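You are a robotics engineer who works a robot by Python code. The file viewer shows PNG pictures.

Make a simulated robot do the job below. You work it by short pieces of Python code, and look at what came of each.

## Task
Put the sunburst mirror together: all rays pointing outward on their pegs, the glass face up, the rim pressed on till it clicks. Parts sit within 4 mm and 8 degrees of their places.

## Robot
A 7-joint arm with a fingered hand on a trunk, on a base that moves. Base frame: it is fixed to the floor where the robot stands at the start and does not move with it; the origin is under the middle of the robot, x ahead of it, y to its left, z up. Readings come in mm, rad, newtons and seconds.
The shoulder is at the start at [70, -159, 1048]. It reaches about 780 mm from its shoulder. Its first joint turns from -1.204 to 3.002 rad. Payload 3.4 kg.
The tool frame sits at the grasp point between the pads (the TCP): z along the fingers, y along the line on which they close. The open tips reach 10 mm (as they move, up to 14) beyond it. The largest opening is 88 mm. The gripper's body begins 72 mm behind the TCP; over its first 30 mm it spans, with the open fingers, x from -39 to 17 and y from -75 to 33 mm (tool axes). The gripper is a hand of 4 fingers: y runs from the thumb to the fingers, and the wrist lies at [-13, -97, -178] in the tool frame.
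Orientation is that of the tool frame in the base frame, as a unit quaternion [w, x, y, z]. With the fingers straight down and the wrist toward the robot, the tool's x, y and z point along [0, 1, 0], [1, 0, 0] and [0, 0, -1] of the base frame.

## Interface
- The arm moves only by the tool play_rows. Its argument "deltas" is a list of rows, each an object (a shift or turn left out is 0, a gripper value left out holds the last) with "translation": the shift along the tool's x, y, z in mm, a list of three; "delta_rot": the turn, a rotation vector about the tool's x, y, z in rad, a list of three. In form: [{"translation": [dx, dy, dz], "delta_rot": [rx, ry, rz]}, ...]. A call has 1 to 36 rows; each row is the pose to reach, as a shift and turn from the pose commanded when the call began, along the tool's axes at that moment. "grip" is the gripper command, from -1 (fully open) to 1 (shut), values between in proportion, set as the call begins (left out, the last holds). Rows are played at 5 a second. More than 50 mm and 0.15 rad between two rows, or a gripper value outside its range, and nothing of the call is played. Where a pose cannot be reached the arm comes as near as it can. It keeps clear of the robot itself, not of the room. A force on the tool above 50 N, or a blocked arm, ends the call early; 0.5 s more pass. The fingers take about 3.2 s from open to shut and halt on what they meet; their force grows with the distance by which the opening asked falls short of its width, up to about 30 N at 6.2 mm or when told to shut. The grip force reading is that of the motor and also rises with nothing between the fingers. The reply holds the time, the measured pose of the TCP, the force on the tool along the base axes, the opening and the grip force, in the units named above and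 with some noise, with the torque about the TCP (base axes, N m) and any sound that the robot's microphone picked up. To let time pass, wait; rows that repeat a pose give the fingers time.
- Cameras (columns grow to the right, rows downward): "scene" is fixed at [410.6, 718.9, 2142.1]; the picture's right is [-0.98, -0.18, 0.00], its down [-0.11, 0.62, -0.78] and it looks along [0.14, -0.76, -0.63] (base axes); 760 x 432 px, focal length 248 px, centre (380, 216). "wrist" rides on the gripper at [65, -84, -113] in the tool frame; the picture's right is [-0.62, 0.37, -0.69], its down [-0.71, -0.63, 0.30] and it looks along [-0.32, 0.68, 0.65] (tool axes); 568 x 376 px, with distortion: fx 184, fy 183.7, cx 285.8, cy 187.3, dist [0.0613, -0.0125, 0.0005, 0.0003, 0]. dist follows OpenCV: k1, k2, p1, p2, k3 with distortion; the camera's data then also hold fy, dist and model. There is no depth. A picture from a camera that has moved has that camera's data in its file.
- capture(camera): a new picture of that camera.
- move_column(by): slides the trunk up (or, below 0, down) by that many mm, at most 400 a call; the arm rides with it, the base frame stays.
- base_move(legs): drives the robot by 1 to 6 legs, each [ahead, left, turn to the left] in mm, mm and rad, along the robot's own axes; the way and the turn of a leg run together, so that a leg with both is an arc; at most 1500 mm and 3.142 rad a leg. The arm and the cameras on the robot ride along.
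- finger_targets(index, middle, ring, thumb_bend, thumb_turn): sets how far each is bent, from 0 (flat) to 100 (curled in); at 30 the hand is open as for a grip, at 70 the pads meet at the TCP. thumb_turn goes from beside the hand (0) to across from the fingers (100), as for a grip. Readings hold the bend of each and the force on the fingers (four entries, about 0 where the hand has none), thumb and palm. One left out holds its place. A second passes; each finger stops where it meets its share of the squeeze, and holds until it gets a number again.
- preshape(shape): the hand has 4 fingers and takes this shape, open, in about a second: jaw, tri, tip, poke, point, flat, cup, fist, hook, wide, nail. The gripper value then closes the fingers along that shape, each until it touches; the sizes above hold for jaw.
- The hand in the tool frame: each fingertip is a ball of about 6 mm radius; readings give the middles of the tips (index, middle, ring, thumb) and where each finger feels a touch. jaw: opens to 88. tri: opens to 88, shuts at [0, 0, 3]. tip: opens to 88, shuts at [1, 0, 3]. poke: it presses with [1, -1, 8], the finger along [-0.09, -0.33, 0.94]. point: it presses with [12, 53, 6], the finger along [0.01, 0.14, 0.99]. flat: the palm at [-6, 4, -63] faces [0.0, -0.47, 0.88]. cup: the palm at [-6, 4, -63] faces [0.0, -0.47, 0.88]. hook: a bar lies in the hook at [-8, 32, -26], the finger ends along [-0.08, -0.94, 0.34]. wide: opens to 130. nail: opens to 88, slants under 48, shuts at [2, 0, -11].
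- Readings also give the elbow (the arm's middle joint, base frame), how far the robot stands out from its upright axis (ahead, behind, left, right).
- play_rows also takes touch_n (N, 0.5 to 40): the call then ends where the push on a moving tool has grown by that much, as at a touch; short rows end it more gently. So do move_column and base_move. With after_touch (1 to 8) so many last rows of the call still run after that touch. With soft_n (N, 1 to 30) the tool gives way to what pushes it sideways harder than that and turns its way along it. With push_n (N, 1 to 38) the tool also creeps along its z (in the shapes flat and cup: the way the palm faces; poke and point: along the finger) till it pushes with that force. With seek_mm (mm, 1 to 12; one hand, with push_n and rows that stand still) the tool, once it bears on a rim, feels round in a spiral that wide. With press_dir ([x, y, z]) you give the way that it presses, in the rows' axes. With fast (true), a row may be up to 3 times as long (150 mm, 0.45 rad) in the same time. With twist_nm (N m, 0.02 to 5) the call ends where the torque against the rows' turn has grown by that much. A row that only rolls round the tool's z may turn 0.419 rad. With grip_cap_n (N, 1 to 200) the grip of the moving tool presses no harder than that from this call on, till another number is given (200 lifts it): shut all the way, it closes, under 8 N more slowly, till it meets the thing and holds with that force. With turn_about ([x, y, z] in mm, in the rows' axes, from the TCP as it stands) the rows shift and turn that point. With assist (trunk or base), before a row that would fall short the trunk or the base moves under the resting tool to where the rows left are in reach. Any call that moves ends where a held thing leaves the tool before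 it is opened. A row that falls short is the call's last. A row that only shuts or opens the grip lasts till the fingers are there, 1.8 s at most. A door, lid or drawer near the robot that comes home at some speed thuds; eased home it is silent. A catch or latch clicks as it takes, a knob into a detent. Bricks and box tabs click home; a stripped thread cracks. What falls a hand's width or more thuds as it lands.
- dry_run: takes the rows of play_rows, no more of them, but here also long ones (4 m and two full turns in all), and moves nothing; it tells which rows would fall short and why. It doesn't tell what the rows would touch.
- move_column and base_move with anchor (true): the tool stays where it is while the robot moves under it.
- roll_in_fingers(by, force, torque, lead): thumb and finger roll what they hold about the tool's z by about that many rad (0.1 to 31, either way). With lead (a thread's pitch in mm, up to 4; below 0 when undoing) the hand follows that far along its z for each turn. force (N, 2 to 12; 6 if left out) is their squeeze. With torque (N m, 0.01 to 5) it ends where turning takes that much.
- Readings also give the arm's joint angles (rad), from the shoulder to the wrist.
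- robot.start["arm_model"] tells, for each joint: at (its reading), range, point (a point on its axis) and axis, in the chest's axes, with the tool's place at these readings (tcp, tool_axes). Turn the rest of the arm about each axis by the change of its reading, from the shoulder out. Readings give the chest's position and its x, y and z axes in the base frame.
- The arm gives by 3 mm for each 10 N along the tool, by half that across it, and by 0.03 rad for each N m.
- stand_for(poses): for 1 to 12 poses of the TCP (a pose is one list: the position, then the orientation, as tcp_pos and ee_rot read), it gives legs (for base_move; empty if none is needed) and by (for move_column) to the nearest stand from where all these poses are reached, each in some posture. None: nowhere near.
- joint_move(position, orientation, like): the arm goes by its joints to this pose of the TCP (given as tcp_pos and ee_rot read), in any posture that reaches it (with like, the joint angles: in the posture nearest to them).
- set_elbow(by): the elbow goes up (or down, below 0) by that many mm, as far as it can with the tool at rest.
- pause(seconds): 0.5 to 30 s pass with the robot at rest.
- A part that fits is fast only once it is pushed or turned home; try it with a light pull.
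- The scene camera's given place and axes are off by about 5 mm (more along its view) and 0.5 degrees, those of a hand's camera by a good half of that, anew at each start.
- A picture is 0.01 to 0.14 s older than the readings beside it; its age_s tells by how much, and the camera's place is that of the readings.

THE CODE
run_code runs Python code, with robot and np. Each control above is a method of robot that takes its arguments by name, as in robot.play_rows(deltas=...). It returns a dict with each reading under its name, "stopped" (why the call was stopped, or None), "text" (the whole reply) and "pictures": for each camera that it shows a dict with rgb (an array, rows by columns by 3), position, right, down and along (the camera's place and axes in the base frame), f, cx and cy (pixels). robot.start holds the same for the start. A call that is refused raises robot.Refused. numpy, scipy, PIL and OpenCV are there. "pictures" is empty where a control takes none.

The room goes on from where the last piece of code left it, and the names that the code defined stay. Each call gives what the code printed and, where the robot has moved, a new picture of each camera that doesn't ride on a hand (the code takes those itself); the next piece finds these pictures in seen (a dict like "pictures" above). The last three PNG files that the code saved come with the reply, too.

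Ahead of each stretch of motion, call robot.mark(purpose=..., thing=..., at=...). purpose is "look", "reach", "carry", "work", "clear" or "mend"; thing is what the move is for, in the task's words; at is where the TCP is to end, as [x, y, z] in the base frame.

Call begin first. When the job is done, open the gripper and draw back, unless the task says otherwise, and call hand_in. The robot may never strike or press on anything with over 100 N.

Request:
begin()

```text
The code runs in /workdir/runs/start0.
t: 0.0
tcp_pos: [352.5, -499.0, 1051.3]
ee_rot: [-0.001, 0.707, 0.707, 0.001]
wrist_force: [-0.5, 0.0, -0.9]
ft_torque: [0.03, 0.02, -0.02]
width: 87.5
grasp_force: 0.0
shape: jaw
bend: [30.0, 30.0, 30.0, 30.0, 97.0]
finger forces: [0.0, 0.0, 0.1, 0.0, 0.1, 0.0]
fingertips: [[5.2, 49.5, 1.9], [-8.4, 50.2, 3.7], [-23.3, 50.1, 0.3], [0.3, -49.5, 0.7]]
joint angles: [2.96, 0.26, -1.084, 1.611, 0.731, -1.019, -1.429]
elbow: [131.2, -252.0, 1306.5]
trunk travel left (down, up): [-670.0, 170.0]
robot x, y, heading: [-1.3, -1.3, -0.005]
stands out: [417.0, 225.0, 226.0, 555.0]
chest position: [0.8, -2.1, 1046.3]
chest axes: [[1.0, 0.0, 0.0], [0.0, 1.0, 0.0016], [0.0, -0.0016, 1.0]]
at 0 s; pictures: scene
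```

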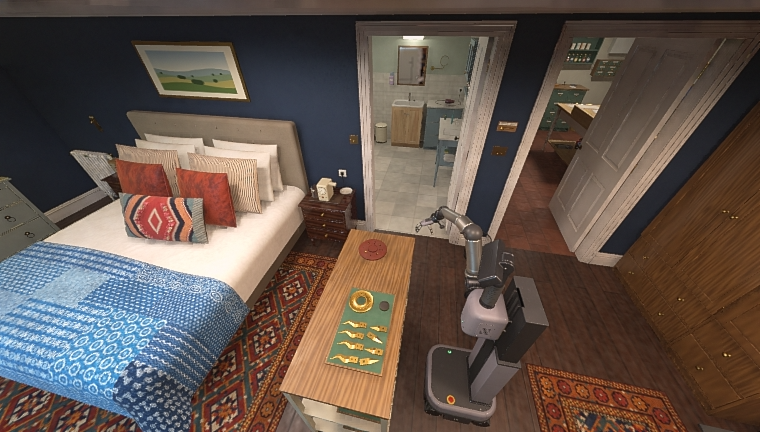

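```python
from PIL import Image
import cv2
s=robot.start
print(s.keys())
print(s['arm_model'])
p=s['pictures']['scene']
print({k:v for k,v in p.items() if k!='rgb'})
def crop(img,box,sc,name):
    im=Image.fromarray(img).crop(box)
    im=im.resize((int(im.width*sc),int(im.height*sc)),Image.LANCZOS); im.save(name)
crop(p['rgb'],(300,220,440,400),6,'a.png')
w=robot.capture(camera='wrist')
print(w['text'])
pw=w['pictures']['wrist']
print({k:v for k,v in pw.items() if k!='rgb'})
crop(pw['rgb'],(0,0,568,376),2,'w.png')
```

```text
dict_keys(['stopped', 'text', 't', 'tcp_pos', 'ee_rot', 'wrist_force', 'ft_torque', 'width', 'grasp_force', 'shape', 'bend', 'finger forces', 'fingertips', 'joint angles', 'elbow', 'trunk travel left (down, up)', 'robot x, y, heading', 'stands out', 'chest position', 'chest axes', 'pictures', 'arm_model'])
{'at': [2.96043, 0.26023, -1.08455, 1.61146, 0.73182, -1.01857, -1.42977], 'range': [[-1.15192, 2.96706], [-0.40143, 2.56563], [-2.56563, 2.56563], [0.03491, 2.51327], [-2.86234, 2.86234], [-2.00713, 2.00713], [-3.00197, 3.00197]], 'point': [[70.0, -90.4, 0.4], [70.0, -157.1, 0.5], [84.6, -178.6, 80.3], [130.6, -253.1, 257.8], [174.6, -340.3, 252.3], [256.3, -508.0, 183.7], [289.4, -508.1, 139.8]], 'axis': [[0.0, -1.0, 0.0016], [0.9836, -0.0003, -0.1802], [0.1741, -0.2558, 0.9509], [0.8913, 0.4515, -0.0418], [0.4112, -0.8437, -0.3449], [-0.7907, -0.1419, -0.5956], [0.6019, -0.0019, -0.7986]], 'slides': [False, False, False, False, False, False, False], 'tcp': [353.2, -495.8, 5.9], 'tool_axes': [[0.0, 1.0, -0.0023], [1.0, 0.0, 0.0001], [0.0001, -0.0023, -1.0]]}
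{'position': array([ 410.6,  718.9, 2142.1]), 'right': array([-0.9839, -0.1787,  0.    ]), 'down': array([-0.1128,  0.6212, -0.7755]), 'along': array([ 0.1386, -0.763 , -0.6314]), 'f': 247.8, 'cx': 380.0, 'cy': 216.0, 'age_s': 0.044}
taken
{'position': array([ 267.2, -433.9, 1164.3]), 'right': array([ 0.3681, -0.6207,  0.6922]), 'down': array([-0.631 , -0.7136, -0.3043]), 'along': array([ 0.6828, -0.3248, -0.6544]), 'f': 184.0, 'cx': 285.8, 'cy': 187.3, 'fy': 183.7, 'dist': array([ 0.0613, -0.0125,  0.0005,  0.0003,  0.    ]), 'model': 'radial', 'age_s': 0.05}
at 0 s; pictures: a.png, w.png
```

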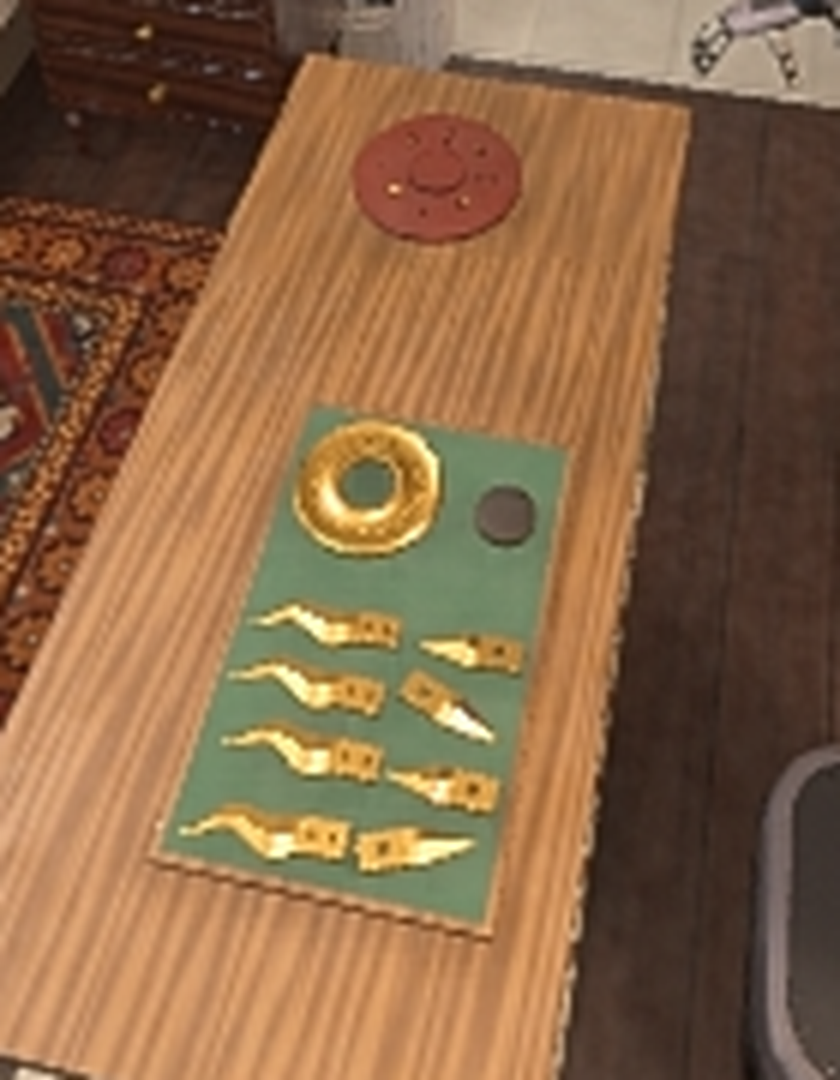

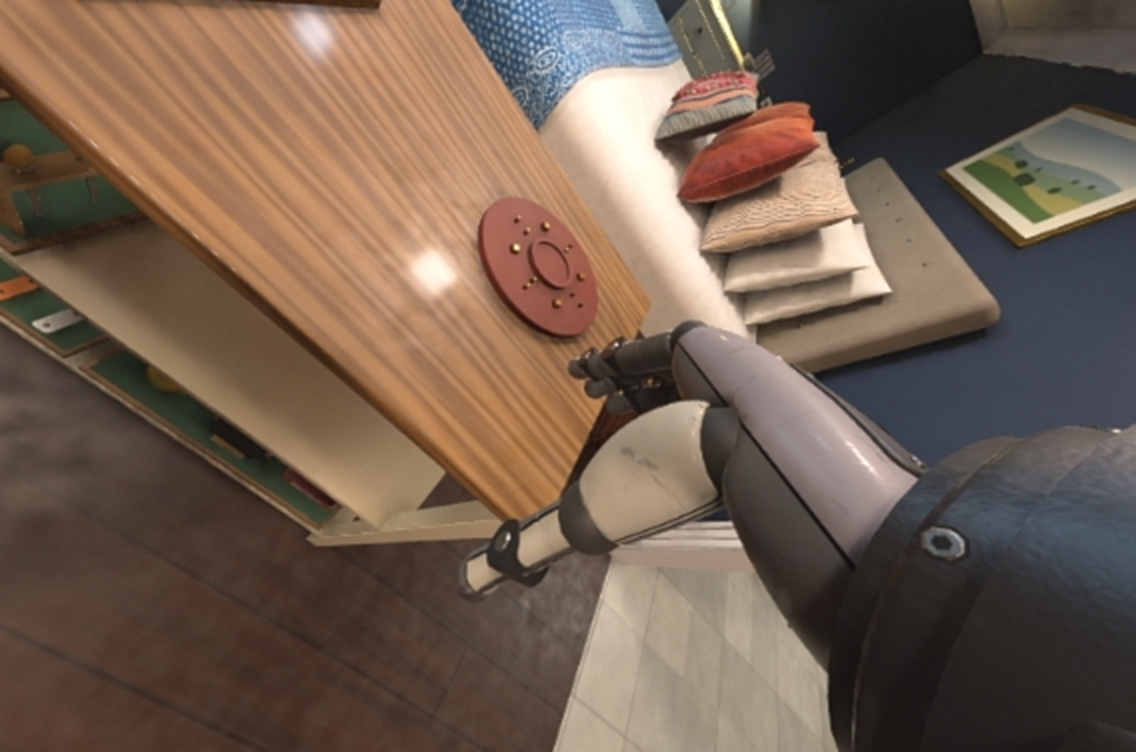

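```python
from scipy.spatial.transform import Rotation as Rot
np.set_printoptions(precision=2,suppress=True,linewidth=150)
def ray(p,u,v):
    if 'dist' in p:
        K=np.array([[p['f'],0,p['cx']],[0,p['fy'],p['cy']],[0,0,1.]])
        x,y=cv2.undistortPointsIter(np.array([[[u,v]]],float),K,np.array(p['dist']),None,None,(3,100,1e-9))[0,0]
    else:
        x,y=(u-p['cx'])/p['f'],(v-p['cy'])/p['f']
    d=x*np.array(p['right'])+y*np.array(p['down'])+np.array(p['along'])
    return np.array(p['position'],float),d/np.linalg.norm(d)
def onz(p,u,v,z):
    o,d=ray(p,u,v); return o+d*(z-o[2])/d[2]
def proj(p,X):
    X=np.atleast_2d(X)-p['position']
    x=X@p['right']/(X@p['along']); y=X@p['down']/(X@p['along'])
    if 'dist' in p:
        k1,k2,p1,p2,k3=p['dist']; r2=x*x+y*y; g=1+k1*r2+k2*r2*r2
        x,y=x*g+2*p1*x*y+p2*(r2+2*x*x), y*g+p1*(r2+2*y*y)+2*p2*x*y
    return np.stack([p['cx']+p['f']*x,p['cy']+p.get('fy',p['f'])*y],-1)
def tri(obs):
    A=np.zeros((3,3));b=np.zeros(3);rs=[ray(*o) for o in obs]
    for o,d in rs:
        M=np.eye(3)-np.outer(d,d);A+=M;b+=M@o
    X=np.linalg.solve(A,b)
    return X,[float(np.linalg.norm(np.cross(X-o,d))) for o,d in rs]
def cap(cam,n=6):
    ps=[robot.capture(camera=cam)['pictures'][cam] for i in range(n)]
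    q=dict(ps[-1]); q['rgb']=np.mean([x['rgb'].astype(float) for x in ps],0).round().astype(np.uint8)
    for k in ['position','right','down','along']: q[k]=np.mean([x[k] for x in ps],0)
    return q
S0=cap('scene',12);W0=cap('wrist',8)
crop(S0['rgb'],(322,280,402,382),12,'a.png')
crop(W0['rgb'],(225,88,315,178),10,'w.png')
print(tri([(S0,372.5,249.2),(W0,269.5,133)]))
print('corner far',tri([(S0,300+308/6-.5,220+55/6-.5),(W0,650/2,303/2)]))
print('corner near',tri([(S0,300+690/6-.5,220+108/6-.5),(W0,520/2,525/2)]))
```

```text
(array([ 679.52, -463.06,  854.61]), [0.9595400016642746, 0.9595400016642357])
corner far (array([ 892.26, -657.49,  844.85]), [2.374115516821174, 2.3741155168210057])
corner near (array([ 394.53, -611.88,  872.87]), [2.162296943566454, 2.1622969435666204])
at 0 s; pictures: a.png, w.png
```

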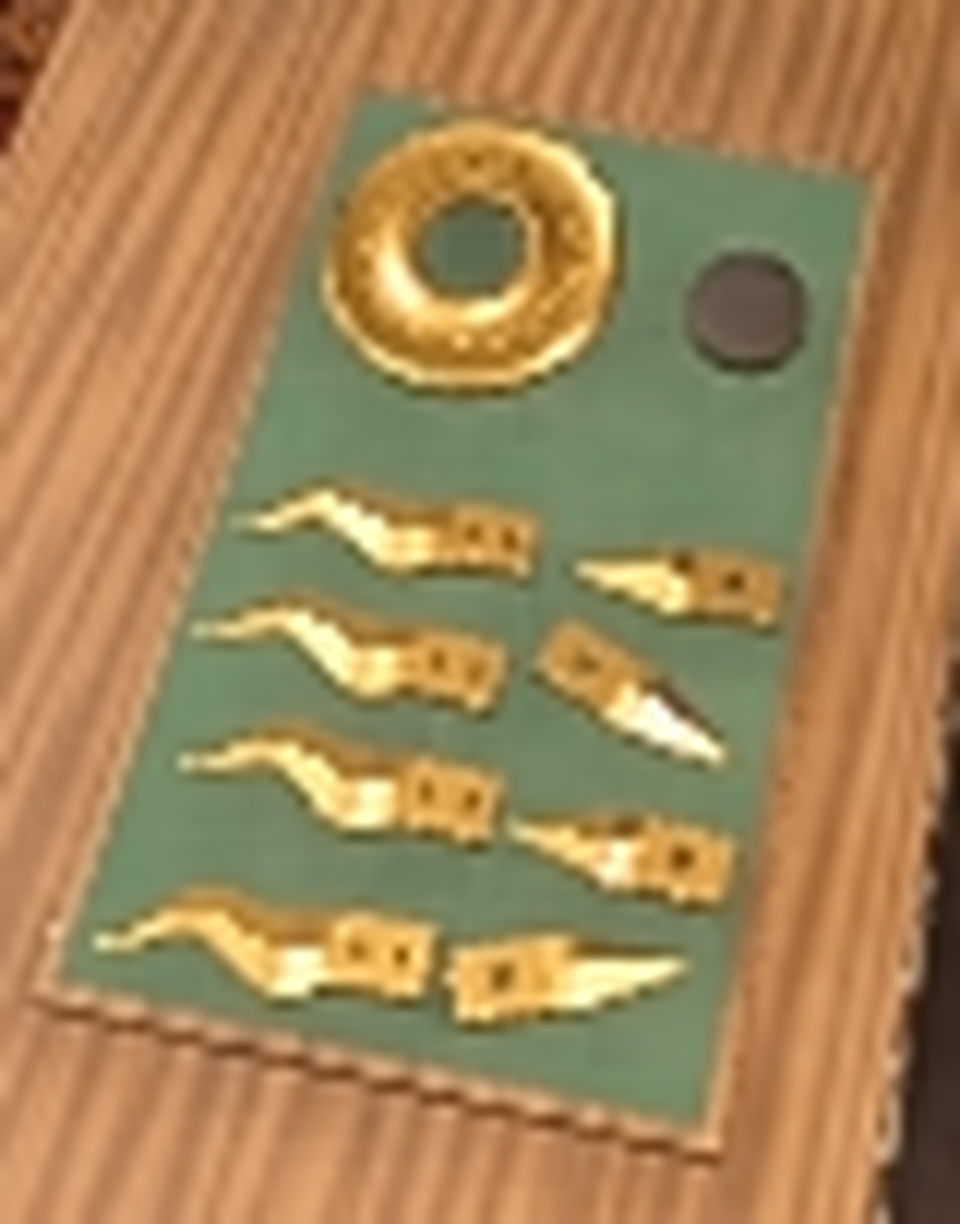

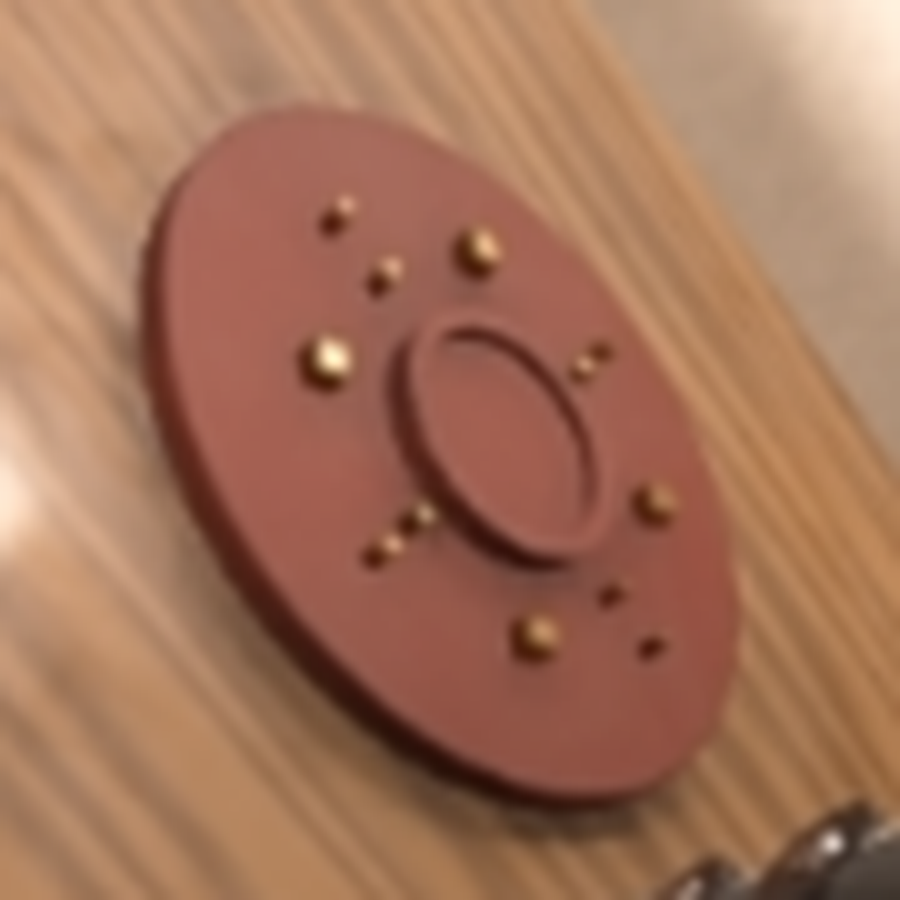

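```python
from PIL import ImageDraw
def ortho(p,x0,x1,y0,y1,z,sc,name=None,grid=50,pts=None):
    # picture: up = +x, left = +y
    xs=np.arange(x1,x0,-1/sc); ys=np.arange(y1,y0,-1/sc)
    X,Y=np.meshgrid(xs,ys,indexing='ij')
    P=np.stack([X.ravel(),Y.ravel(),np.full(X.size,z)],-1)
    uv=proj(p,P).reshape(*X.shape,2).astype(np.float32)
    im=cv2.remap(p['rgb'],uv[...,0],uv[...,1],cv2.INTER_CUBIC)
    I=Image.fromarray(im); d=ImageDraw.Draw(I,'RGBA')
    if grid:
        for x in np.arange(np.ceil(x0/grid)*grid,x1,grid):
            d.line([(0,(x1-x)*sc),(I.width,(x1-x)*sc)],fill=(255,255,255,60)); d.text((2,(x1-x)*sc),'%d'%x,fill=(255,255,255,255))
        for y in np.arange(np.ceil(y0/grid)*grid,y1,grid):
            d.line([((y1-y)*sc,0),((y1-y)*sc,I.height)],fill=(255,255,255,60)); d.text(((y1-y)*sc+2,2),'%d'%y,fill=(255,255,255,255))
    if pts is not None:
        for q in pts:
            a,b=(y1-q[1])*sc,(x1-q[0])*sc
            d.line([(a-5,b),(a+5,b)],fill=(0,255,255,255));d.line([(a,b-5),(a,b+5)],fill=(0,255,255,255))
    if name: I.save(name)
    return I
ortho(S0,300,1000,-750,600,850,1.1,'a.png')
ortho(W0,540,820,-600,-320,855,3.5,'w.png',20)
ortho(S0,400,780,-150,420,860,2.5,'b.png',50)
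```

```text
at 0 s; pictures: a.png, w.png, b.png
```

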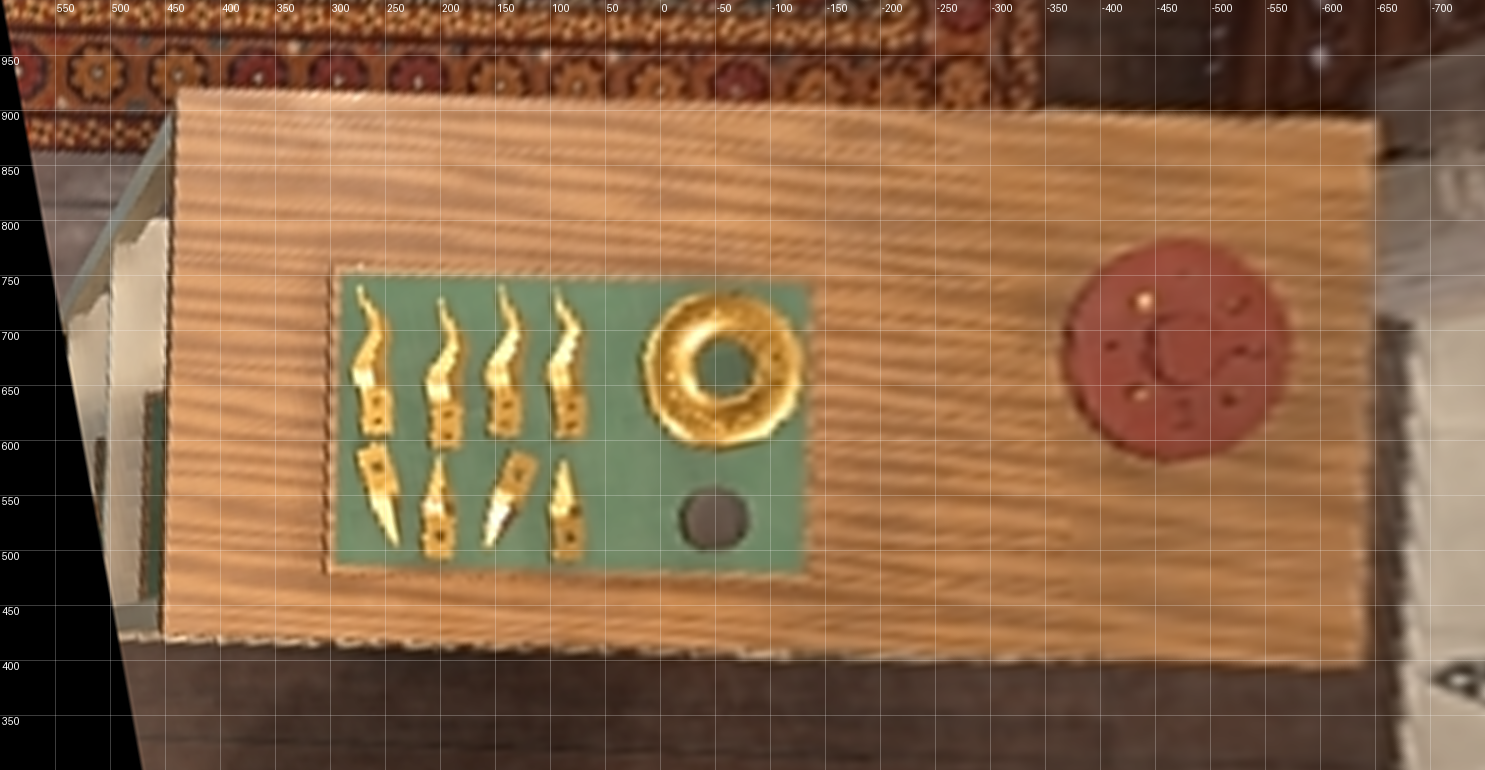

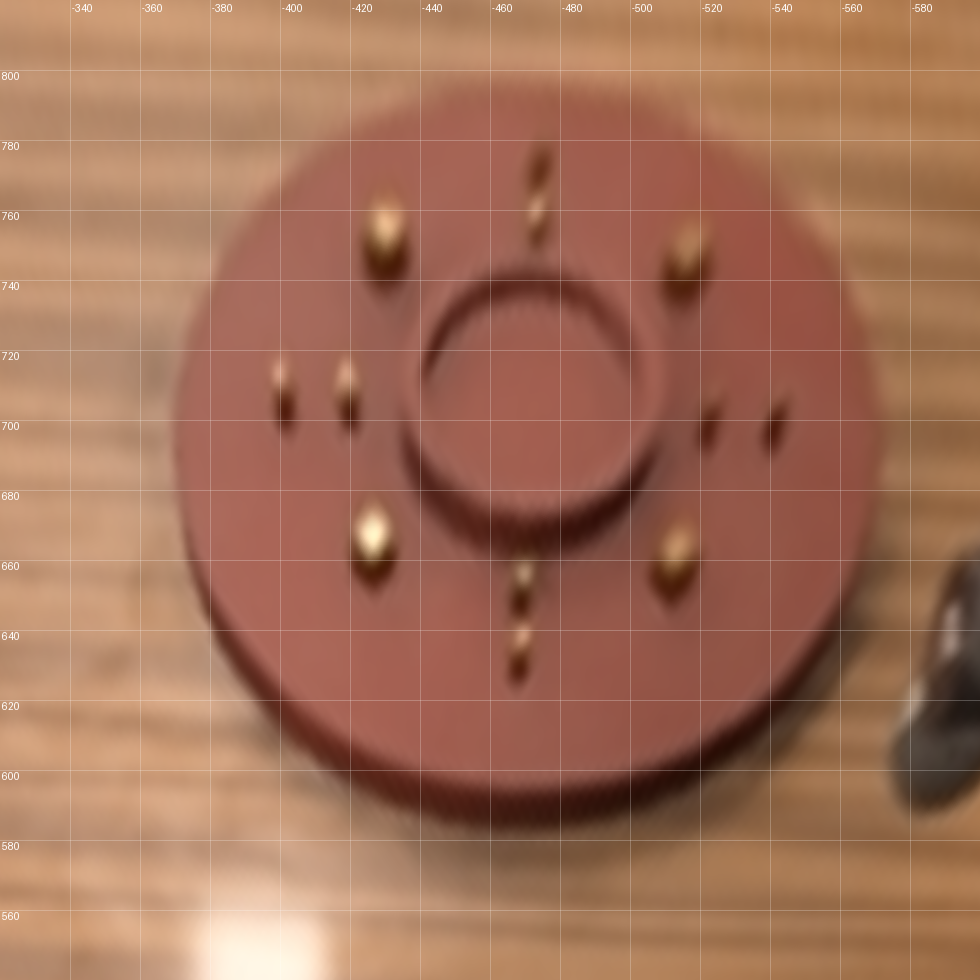

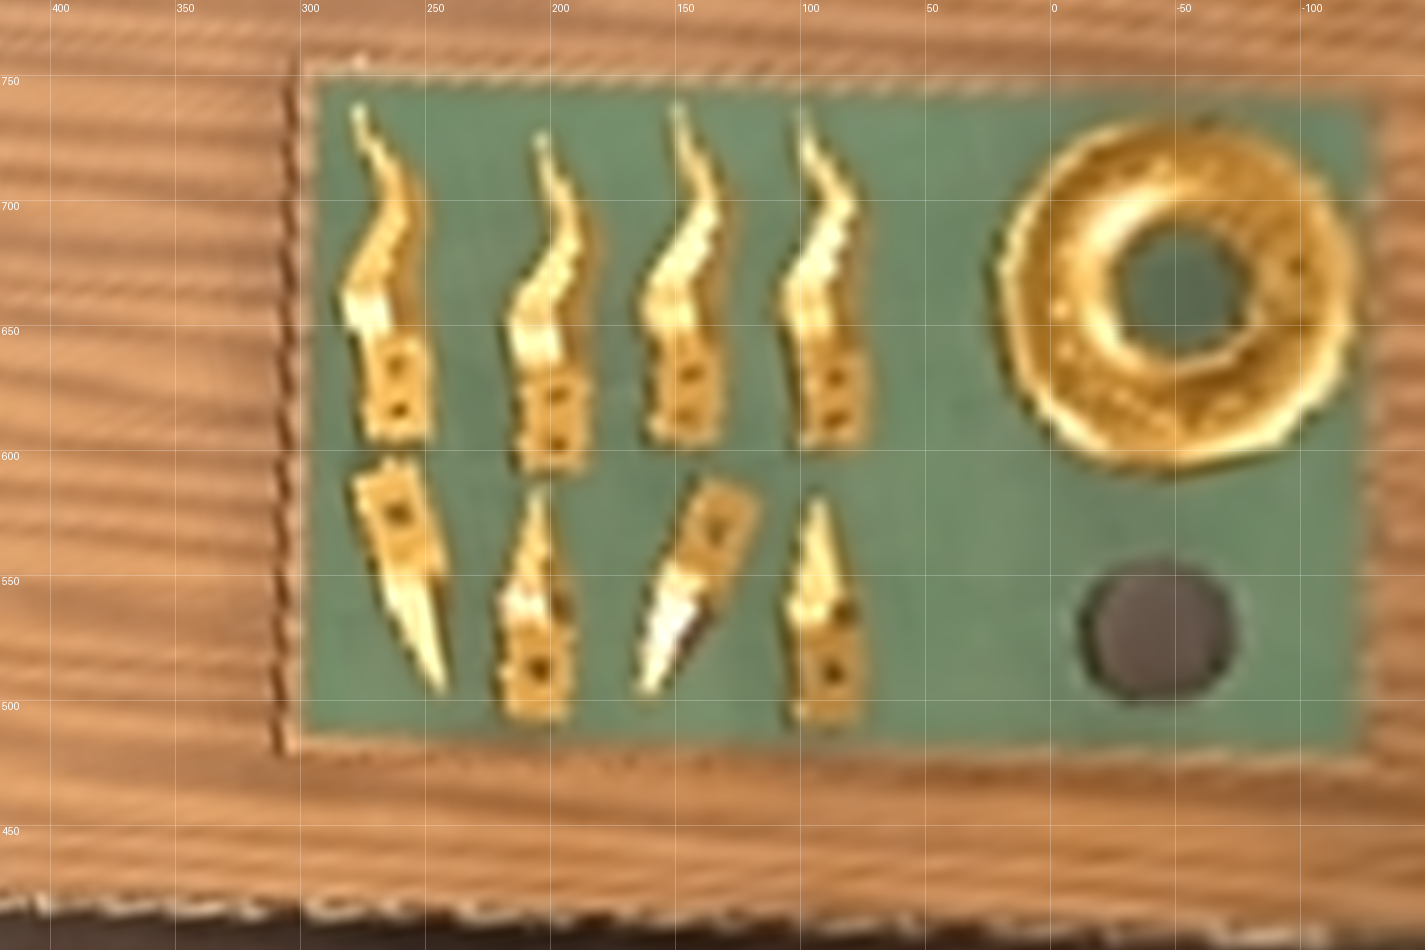

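```python
crop(S0['rgb'],(395,195,565,432),5,'a.png')
ortho(S0,-400,500,-450,450,250,1.1,'b.png',50)
AM=s['arm_model']
q0=np.array(AM['at']);PT=np.array(AM['point']);AX=np.array(AM['axis']);AX/=np.linalg.norm(AX,axis=1)[:,None];RG=np.array(AM['range'])
T0=np.array(AM['tcp']);R0=np.array(AM['tool_axes']).T
def fk(q):
    R=np.eye(3);t=np.zeros(3);pts=[];axs=[]
    for i in range(7):
        pts.append(R@PT[i]+t);axs.append(R@AX[i])
        Ri=cv2.Rodrigues(AX[i]*(q[i]-q0[i]))[0]
        t=R@(PT[i]-Ri@PT[i])+t;R=R@Ri
    return R@T0+t,R@R0,np.array(pts),np.array(axs)
def Rpsi(psi):
    a=np.radians(psi);y=np.array([np.cos(a),np.sin(a),0]);z=np.array([0,0,-1.]);return np.stack([np.cross(y,z),y,z],1)
def quat(R):
    q=Rot.from_matrix(R).as_quat();return [float(q[3]),*map(float,q[:3])]
def Rq(q): return Rot.from_quat([q[1],q[2],q[3],q[0]]).as_matrix()
for nm,P,psi in [('L1+',(640,90,865),90),('L1-',(640,90,865),-90),('L4+',(640,262,865),90),('L4-',(640,262,865),-90),('px+',(760,-467,870),90),('px-',(760,-467,870),-90),('mx-',(610,-467,870),-90),('mx+',(610,-467,870),90),('py',(685,-392,870),0),('my',(685,-542,870),0)]:
    r=robot.stand_for(poses=[[*P,*quat(Rpsi(psi))]]);print(nm,r['text'])
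```

```text
L1+ legs: [[150.0, 0.0, 0.0]]
by: 0.0
L1- legs: [[150.0, 150.0, 0.0]]
by: 0.0
L4+ legs: [[150.0, 225.0, 0.0]]
by: 0.0
L4- legs: [[150.0, 300.0, 0.0]]
by: 0.0
px+ legs: [[150.0, -600.0, 0.0], [0.0, 0.0, 1.571]]
by: 0.0
px- legs: [[150.0, -150.0, 0.0]]
by: 0.0
mx- legs: [[150.0, 0.0, 0.0]]
by: 0.0
mx+ legs: [[150.0, -225.0, 0.0]]
by: 0.0
py legs: [[150.0, 0.0, 0.0]]
by: 0.0
my legs: [[150.0, -150.0, 0.0]]
by: 0.0
at 0 s; pictures: scene, a.png, b.png
```

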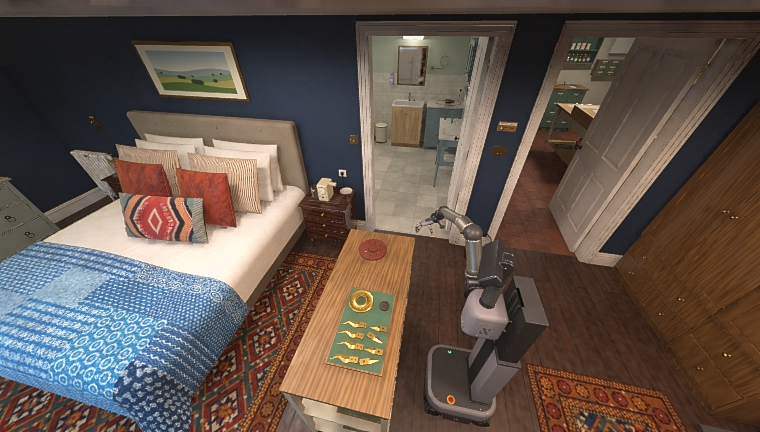

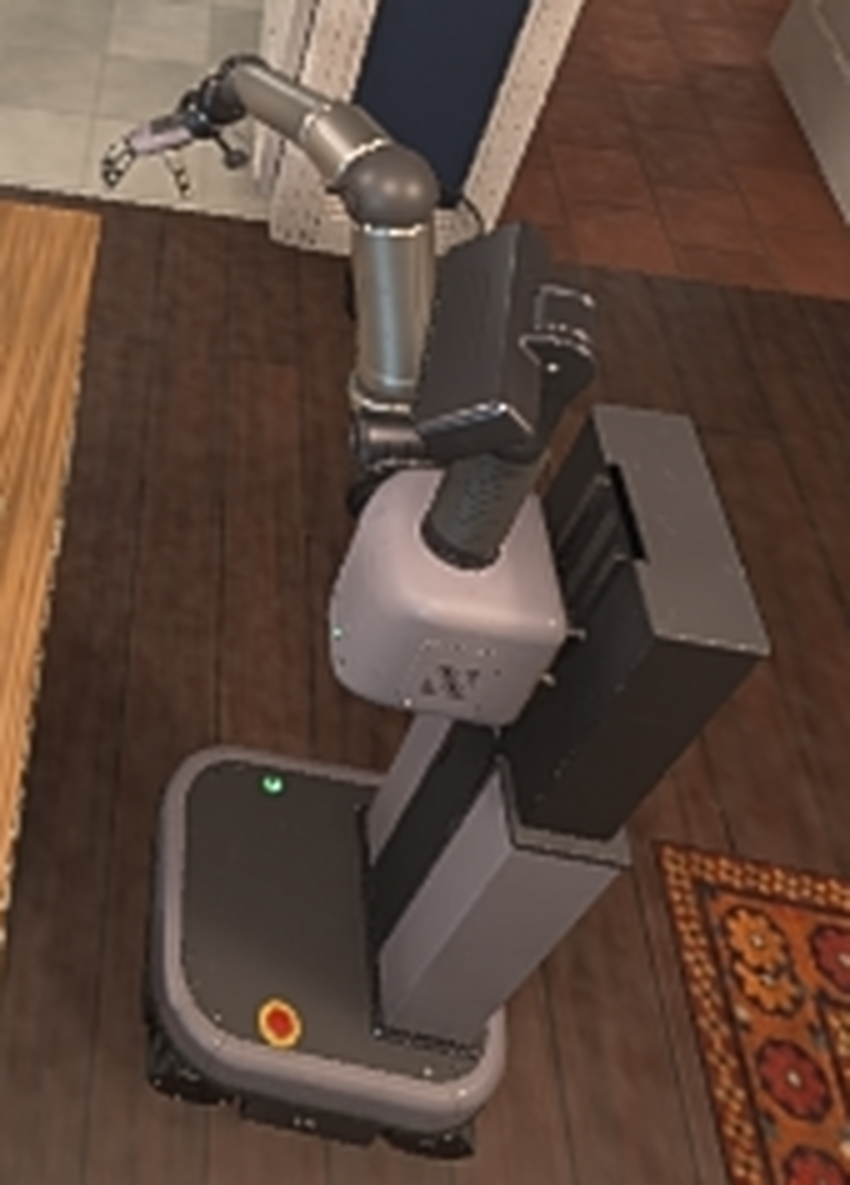

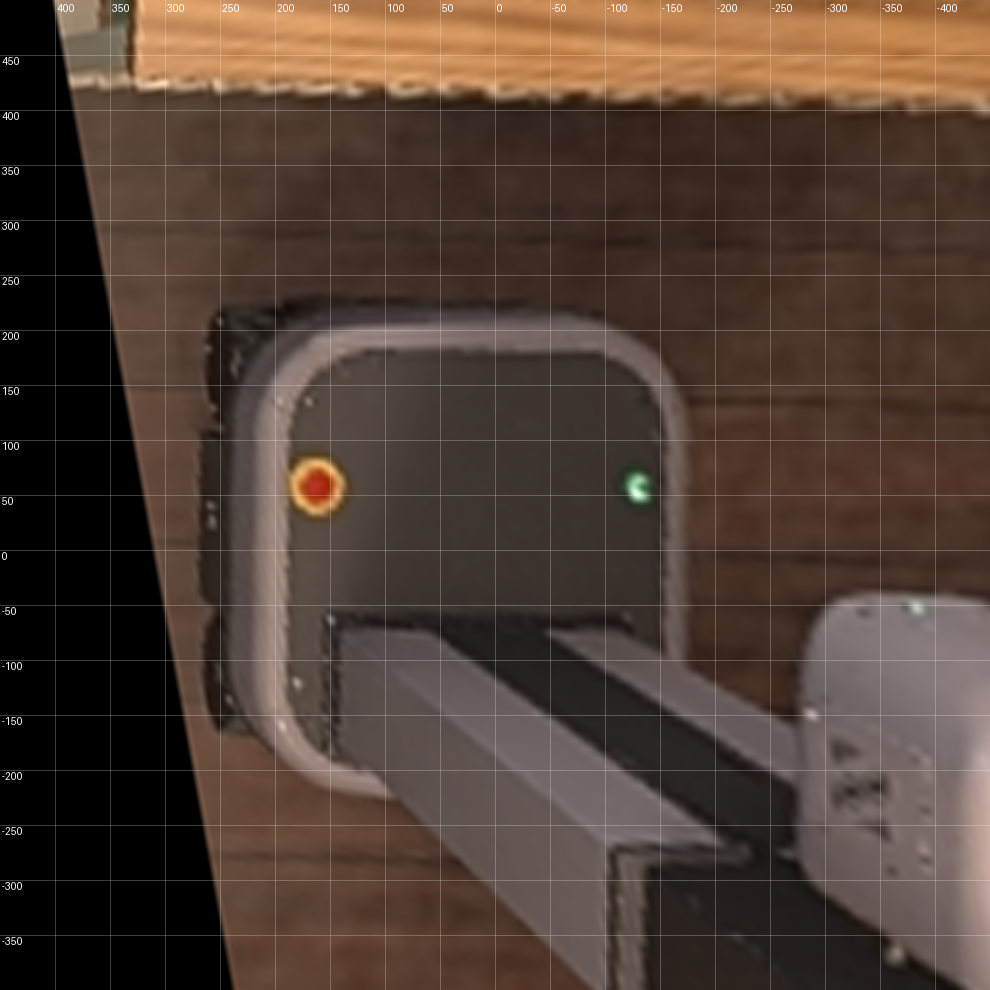

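```python
from scipy.optimize import least_squares
def ik(P,R,base=(0,0,0),zc=1046.3,qi=None,marg=0.08,w=2.0):
    if qi is None: qi=q0
    Rb=Rot.from_euler('z',base[2]).as_matrix()
    Pc=Rb.T@(np.array(P,float)-[base[0],base[1],zc]);Rc=Rb.T@R
    lo,hi=RG[:,0]+marg,RG[:,1]-marg
    qs=np.clip(qi,lo+1e-3,hi-1e-3)
    def f(q):
        t,Rr,_,_=fk(q);return np.r_[t-Pc,200*cv2.Rodrigues(Rr@Rc.T)[0].ravel(),w*(q-qs)]
    def J(q):
        t,Rr,pts,axs=fk(q);return np.vstack([np.cross(axs,t-pts).T,200*axs.T,w*np.eye(7)])
    r=least_squares(f,qs,J,bounds=(lo,hi),max_nfev=60)
    return r.x,np.linalg.norm(r.fun[:6])
for x in (530,640,700,770):
  for psi in (-135,-90,-45,0,45,90,135):
    out=''
    for dy in range(-600,301,75):
        q,e=ik((x,dy,870),Rpsi(psi),(125,0,0),qi=np.array([2.3,.3,-1.0,1.2,.7,-.8,-1.4]))
        out+=(' %4.1f'%q[3] if e<1 else '    .')
    print(x,'%4d'%psi,out)
print(list(range(-600,301,75)))
```

```text
530 -135   0.9  1.3  1.5  1.7  1.8  1.8  1.8  1.7    .    .    .    .    .
530  -90   1.4  1.7  1.9  2.1  2.1  2.1  2.1  1.9  1.8  1.5    .    .    .
530  -45   1.5  1.8  2.0  2.2  2.4  2.4  2.4  2.3  2.1  1.9  1.6    .    .
530    0   1.1  1.5  1.9  2.1  2.3  2.4    .    .  2.3  2.1  1.9  1.6    .
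530   45     .  1.1  1.5  1.8  2.0  2.2  2.3  2.3  2.3  2.2  2.0  1.8  1.4
530   90     .    .  1.1  1.4  1.7  1.9  2.0  2.0  2.0  1.9  1.8  1.5  1.2
530  135     .    .  0.9  1.3  1.5  1.6  1.7  1.7  1.7  1.6  1.4  1.1    .
640 -135     .    .  0.8  1.1  1.2  1.2  1.1  1.0  0.7    .    .    .    .
640  -90   0.7  1.2  1.4  1.5  1.6  1.6  1.6  1.4  1.2  0.9    .    .    .
640  -45   1.0  1.4  1.6  1.8  1.9  2.0  1.9  1.8  1.7  1.4  1.1    .    .
640    0   0.4  1.1  1.5  1.7  1.9  2.0  2.0  2.0  1.9  1.7  1.5  1.2    .
640   45     .    .  1.0  1.3  1.6  1.7  1.8  1.9  1.8  1.7  1.6  1.3    .
640   90     .    .    .  0.7  1.1  1.3  1.4  1.5  1.5  1.4  1.2  0.9    .
640  135     .    .    .    .  0.7  0.9  1.0  1.1  1.0  0.8    .    .    .
700 -135     .    .    .    .  0.5  0.6  0.4    .    .    .    .    .    .
700  -90     .  0.6  1.0  1.2  1.3  1.3  1.2  1.0  0.7    .    .    .    .
700  -45   0.3  1.0  1.3  1.5  1.6  1.7  1.6  1.5  1.4  1.1    .    .    .
700    0     .  0.7  1.2  1.4  1.6  1.7  1.8  1.7  1.6  1.5  1.2    .    .
700   45     .    .    .  1.0  1.3  1.4  1.5  1.6  1.5  1.4  1.2  0.9    .
700   90     .    .    .    .  0.5  0.9  1.0  1.1  1.1  0.9  0.7    .    .
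700  135     .    .    .    .    .    .    .    .    .    .    .    .    .
770 -135     .    .    .    .    .    .    .    .    .    .    .    .    .
770  -90     .    .    .  0.3  0.6  0.6  0.4    .    .    .    .    .    .
770  -45     .    .  0.8  1.1  1.2  1.2  1.2  1.1  0.9    .    .    .    .
770    0     .    .  0.5  1.0  1.2  1.3  1.4  1.3  1.2  1.0  0.6    .    .
770   45     .    .    .    .  0.6  0.9  1.1  1.1  1.1  0.9  0.6    .    .
770   90     .    .    .    .    .    .    .    .    .    .    .    .    .
770  135     .    .    .    .    .    .    .    .    .    .    .    .    .
[-600, -525, -450, -375, -300, -225, -150, -75, 0, 75, 150, 225, 300]
at 0 s; pictures: none, as the robot has not moved
```

```python
print(w.keys())
robot.mark(purpose='reach',thing='first long ray',at=[635,88,865])
r=robot.base_move(legs=[[125,-78,0]])
print(r['text'])
ps=[robot.capture(camera='wrist')['pictures']['wrist'] for i in range(6)]
for p in ps: print(p['position'],p['along'].round(4).tolist())
W1=cap('wrist',8);crop(W1['rgb'],(0,0,568,376),2,'w.png')
```

```text
dict_keys(['stopped', 'text', 'taken', 'pictures'])
t: 1.8
tcp_pos: [478.7, -577.5, 1051.3]
ee_rot: [-0.001, 0.707, 0.707, 0.001]
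wrist_force: [-0.6, -0.6, 0.9]
ft_torque: [0.0, -0.01, 0.03]
width: 87.8
grasp_force: 0.1
shape: jaw
bend: [30.0, 30.0, 30.0, 30.0, 97.0]
finger forces: [0.0, 0.0, 0.0, 0.0, 0.1, 0.0]
fingertips: [[5.2, 49.5, 1.9], [-8.4, 50.2, 3.7], [-23.3, 50.1, 0.3], [0.3, -49.5, 0.7]]
joint angles: [2.96, 0.262, -1.084, 1.609, 0.731, -1.019, -1.429]
elbow: [251.5, -334.1, 1303.7]
trunk travel left (down, up): [-670.0, 170.0]
robot x, y, heading: [124.5, -79.8, 0.002]
stands out: [418.0, 253.0, 262.0, 556.0]
chest position: [123.9, -79.4, 1047.2]
chest axes: [[1.0, 0.0001, -0.0006], [-0.0001, 1.0, 0.0019], [0.0006, -0.0019, 1.0]]
[ 393.8 -512.4 1165.2] [0.684, -0.3234, -0.6539]
[ 393.8 -512.4 1165.2] [0.684, -0.3234, -0.6539]
[ 393.8 -512.4 1165.2] [0.684, -0.3234, -0.6539]
[ 393.8 -512.4 1165.2] [0.684, -0.3234, -0.6539]
[ 393.8 -512.4 1165.2] [0.684, -0.3234, -0.6539]
[ 393.8 -512.4 1165.2] [0.684, -0.3234, -0.6539]
at 2 s; pictures: scene, w.png
```

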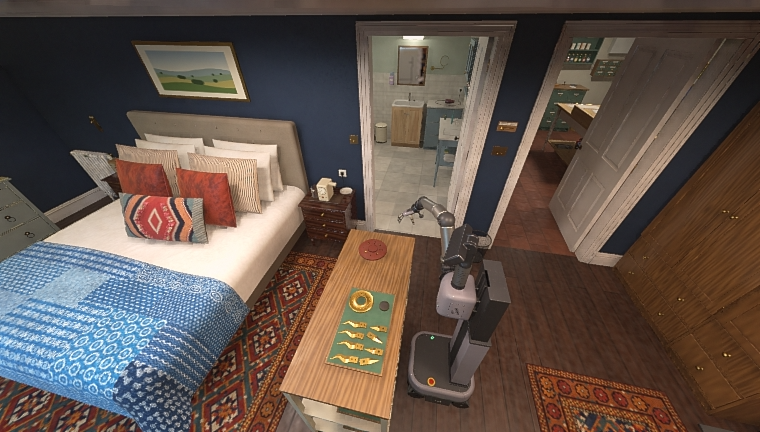

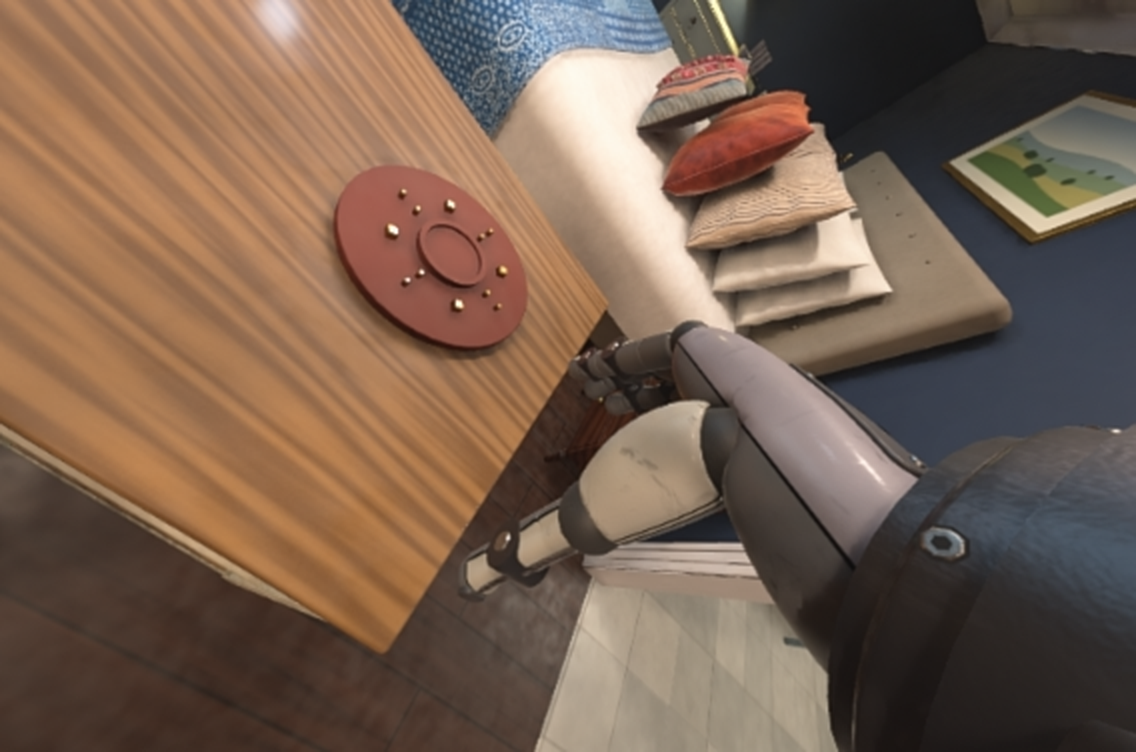

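```python
from scipy.spatial.transform import Slerp
HE=[]  # camera in tool samples
def campose(p):
    M=np.stack([p['right'],p['down'],p['along']],1);U,_,V=np.linalg.svd(M);return np.array(p['position'],float),U@V
def addhe(r,p):
    c,Rc=campose(p);Rt=Rq(r['ee_rot']);HE.append((Rt.T@(c-np.array(r['tcp_pos'])),Rt.T@Rc))
addhe(s,W0);addhe(r,W1)
def he():
    return np.mean([h[0] for h in HE],0),Rot.from_matrix([h[1] for h in HE]).mean().as_matrix()
def tool_of(p):
    c,Rc=campose(p);t,Rtc=he();R=Rc@Rtc.T;return c-R@t,R
def state():
    return tool_of(robot.capture(camera='wrist')['pictures']['wrist'])
def psi_of(R): return np.degrees(np.arctan2(R[1,1],R[0,1]))
def mkrows(poses,P0,Rr0):
    return [{'translation':[float(v) for v in Rr0.T@(P-P0)],'delta_rot':[float(v) for v in Rot.from_matrix(Rr0.T@R).as_rotvec()]} for P,R in poses]
def path(P0,Rr0,wps,step=45,rstep=0.135,smooth=25,ease=True):
    # wps: list of (P,R); corners are rounded; pace eases in and out
    Ps=[np.array(P0,float)]+[np.array(w[0],float) for w in wps];Rs=[Rr0]+[w[1] for w in wps]
    L=[max(np.linalg.norm(Ps[i+1]-Ps[i]),Rot.from_matrix(Rs[i].T@Rs[i+1]).magnitude()*step/rstep,1e-3) for i in range(len(wps))]
    S=np.r_[0,np.cumsum(L)];u=np.linspace(0,S[-1],1001)
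    X=np.stack([np.interp(u,S,[p[k] for p in Ps]) for k in range(3)],1)
    if len(wps)>1 and smooth:
        h=int(min(smooth,min(L))/S[-1]*1000)
        if h>0:
            Xp=np.vstack([2*X[0]-X[h:0:-1],X,2*X[-1]-X[-2:-h-2:-1]]);k=np.ones(2*h+1)/(2*h+1)
            X=np.stack([np.convolve(Xp[:,j],k,'valid') for j in range(3)],1)
    sl=Slerp(S,Rot.from_matrix(Rs))
    n=1
    while True:
        v=np.ones(n)
        if ease and n>1:
            i=np.arange(n);v=np.minimum(1,np.minimum((i+1)/2.2,(n-i)/2.8))
        if S[-1]*v.max()/v.sum()<=step: break
        n+=1
    ss=np.clip(np.cumsum(v)/v.sum()*S[-1],0,S[-1])
    return [(np.array([np.interp(a,u,X[:,j]) for j in range(3)]),sl(a).as_matrix()) for a in ss]
LOG=[]
def show(r):
    print('t',r.get('t'),'stop',r['stopped'],'tcp',r['tcp_pos'],'psi %.1f'%psi_of(Rq(r['ee_rot'])),'F',r['wrist_force'],'w',r['width'],'gf',r['grasp_force'],'ff',r['finger forces'],'q',r['joint angles'])
    known=set(s.keys())
    for k in r:
        if k not in known: print('  ',k,':',r[k])
def go(wps,step=45,rstep=0.135,smooth=25,ease=True,dry=False,hold=0,**kw):
    P0,Rr0=state()
    ps=path(P0,Rr0,wps,step,rstep,smooth,ease);ps+= [ps[-1]]*hold
    rows=mkrows(ps,P0,Rr0)
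    if dry:
        d=robot.dry_run(deltas=rows);print(len(rows),d['text']);return d
    r=robot.play_rows(deltas=rows,**kw);LOG.append(r);show(r)
    return r
go([((590,-110,985),Rpsi(65)),((635,88,930),Rpsi(90)),((635,88,865),Rpsi(90))],dry=True)
d=go([((590,-110,985),Rpsi(65))],dry=True)
print(d.keys())
```

```text
19 every row is in reach
fingertips at the last pose, as now bent (base frame): [[629.0, 138.0, 862.0], [643.0, 139.0, 861.0], [657.0, 139.0, 864.0], [634.0, 39.0, 863.0]]
13 every row is in reach
fingertips at the last pose, as now bent (base frame): [[606.0, -62.0, 982.0], [619.0, -67.0, 981.0], [631.0, -73.0, 984.0], [568.0, -154.0, 984.0]]
dict_keys(['stopped', 'text', 'every row is in reach', 'fingertips at the last pose, as now bent (base frame)', 'pictures'])
at 2 s; pictures: scene
```

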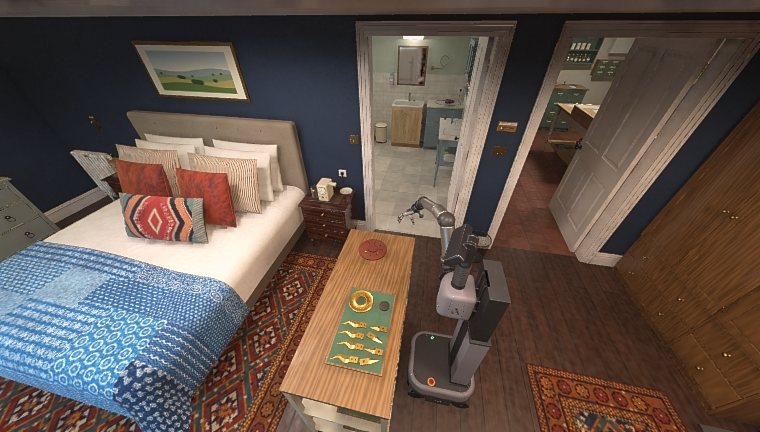

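```python
robot.mark(purpose='reach',thing='first long ray',at=[635,88,865])
r=go([((595,-80,960),Rpsi(70))])
W2=cap('wrist',8);addhe(r,W2);crop(W2['rgb'],(0,0,568,376),2.5,'w.png')
ortho(W2,460,780,-150,320,858,3,'b.png',50)
```

```text
t 5.6 stop None tcp [595.4, -77.2, 957.5] psi 70.0 F [0.1, 0.0, 0.6] w 87.8 gf 0.1 ff [0.0, 0.1, 0.0, 0.0, 0.0, 0.1] q [2.754, -0.161, 0.087, 1.829, 0.986, -0.831, -1.728]
   joints allow a turn about the tool's z of : [0.524, -2.443]
at 6 s; pictures: scene, w.png, b.png
```

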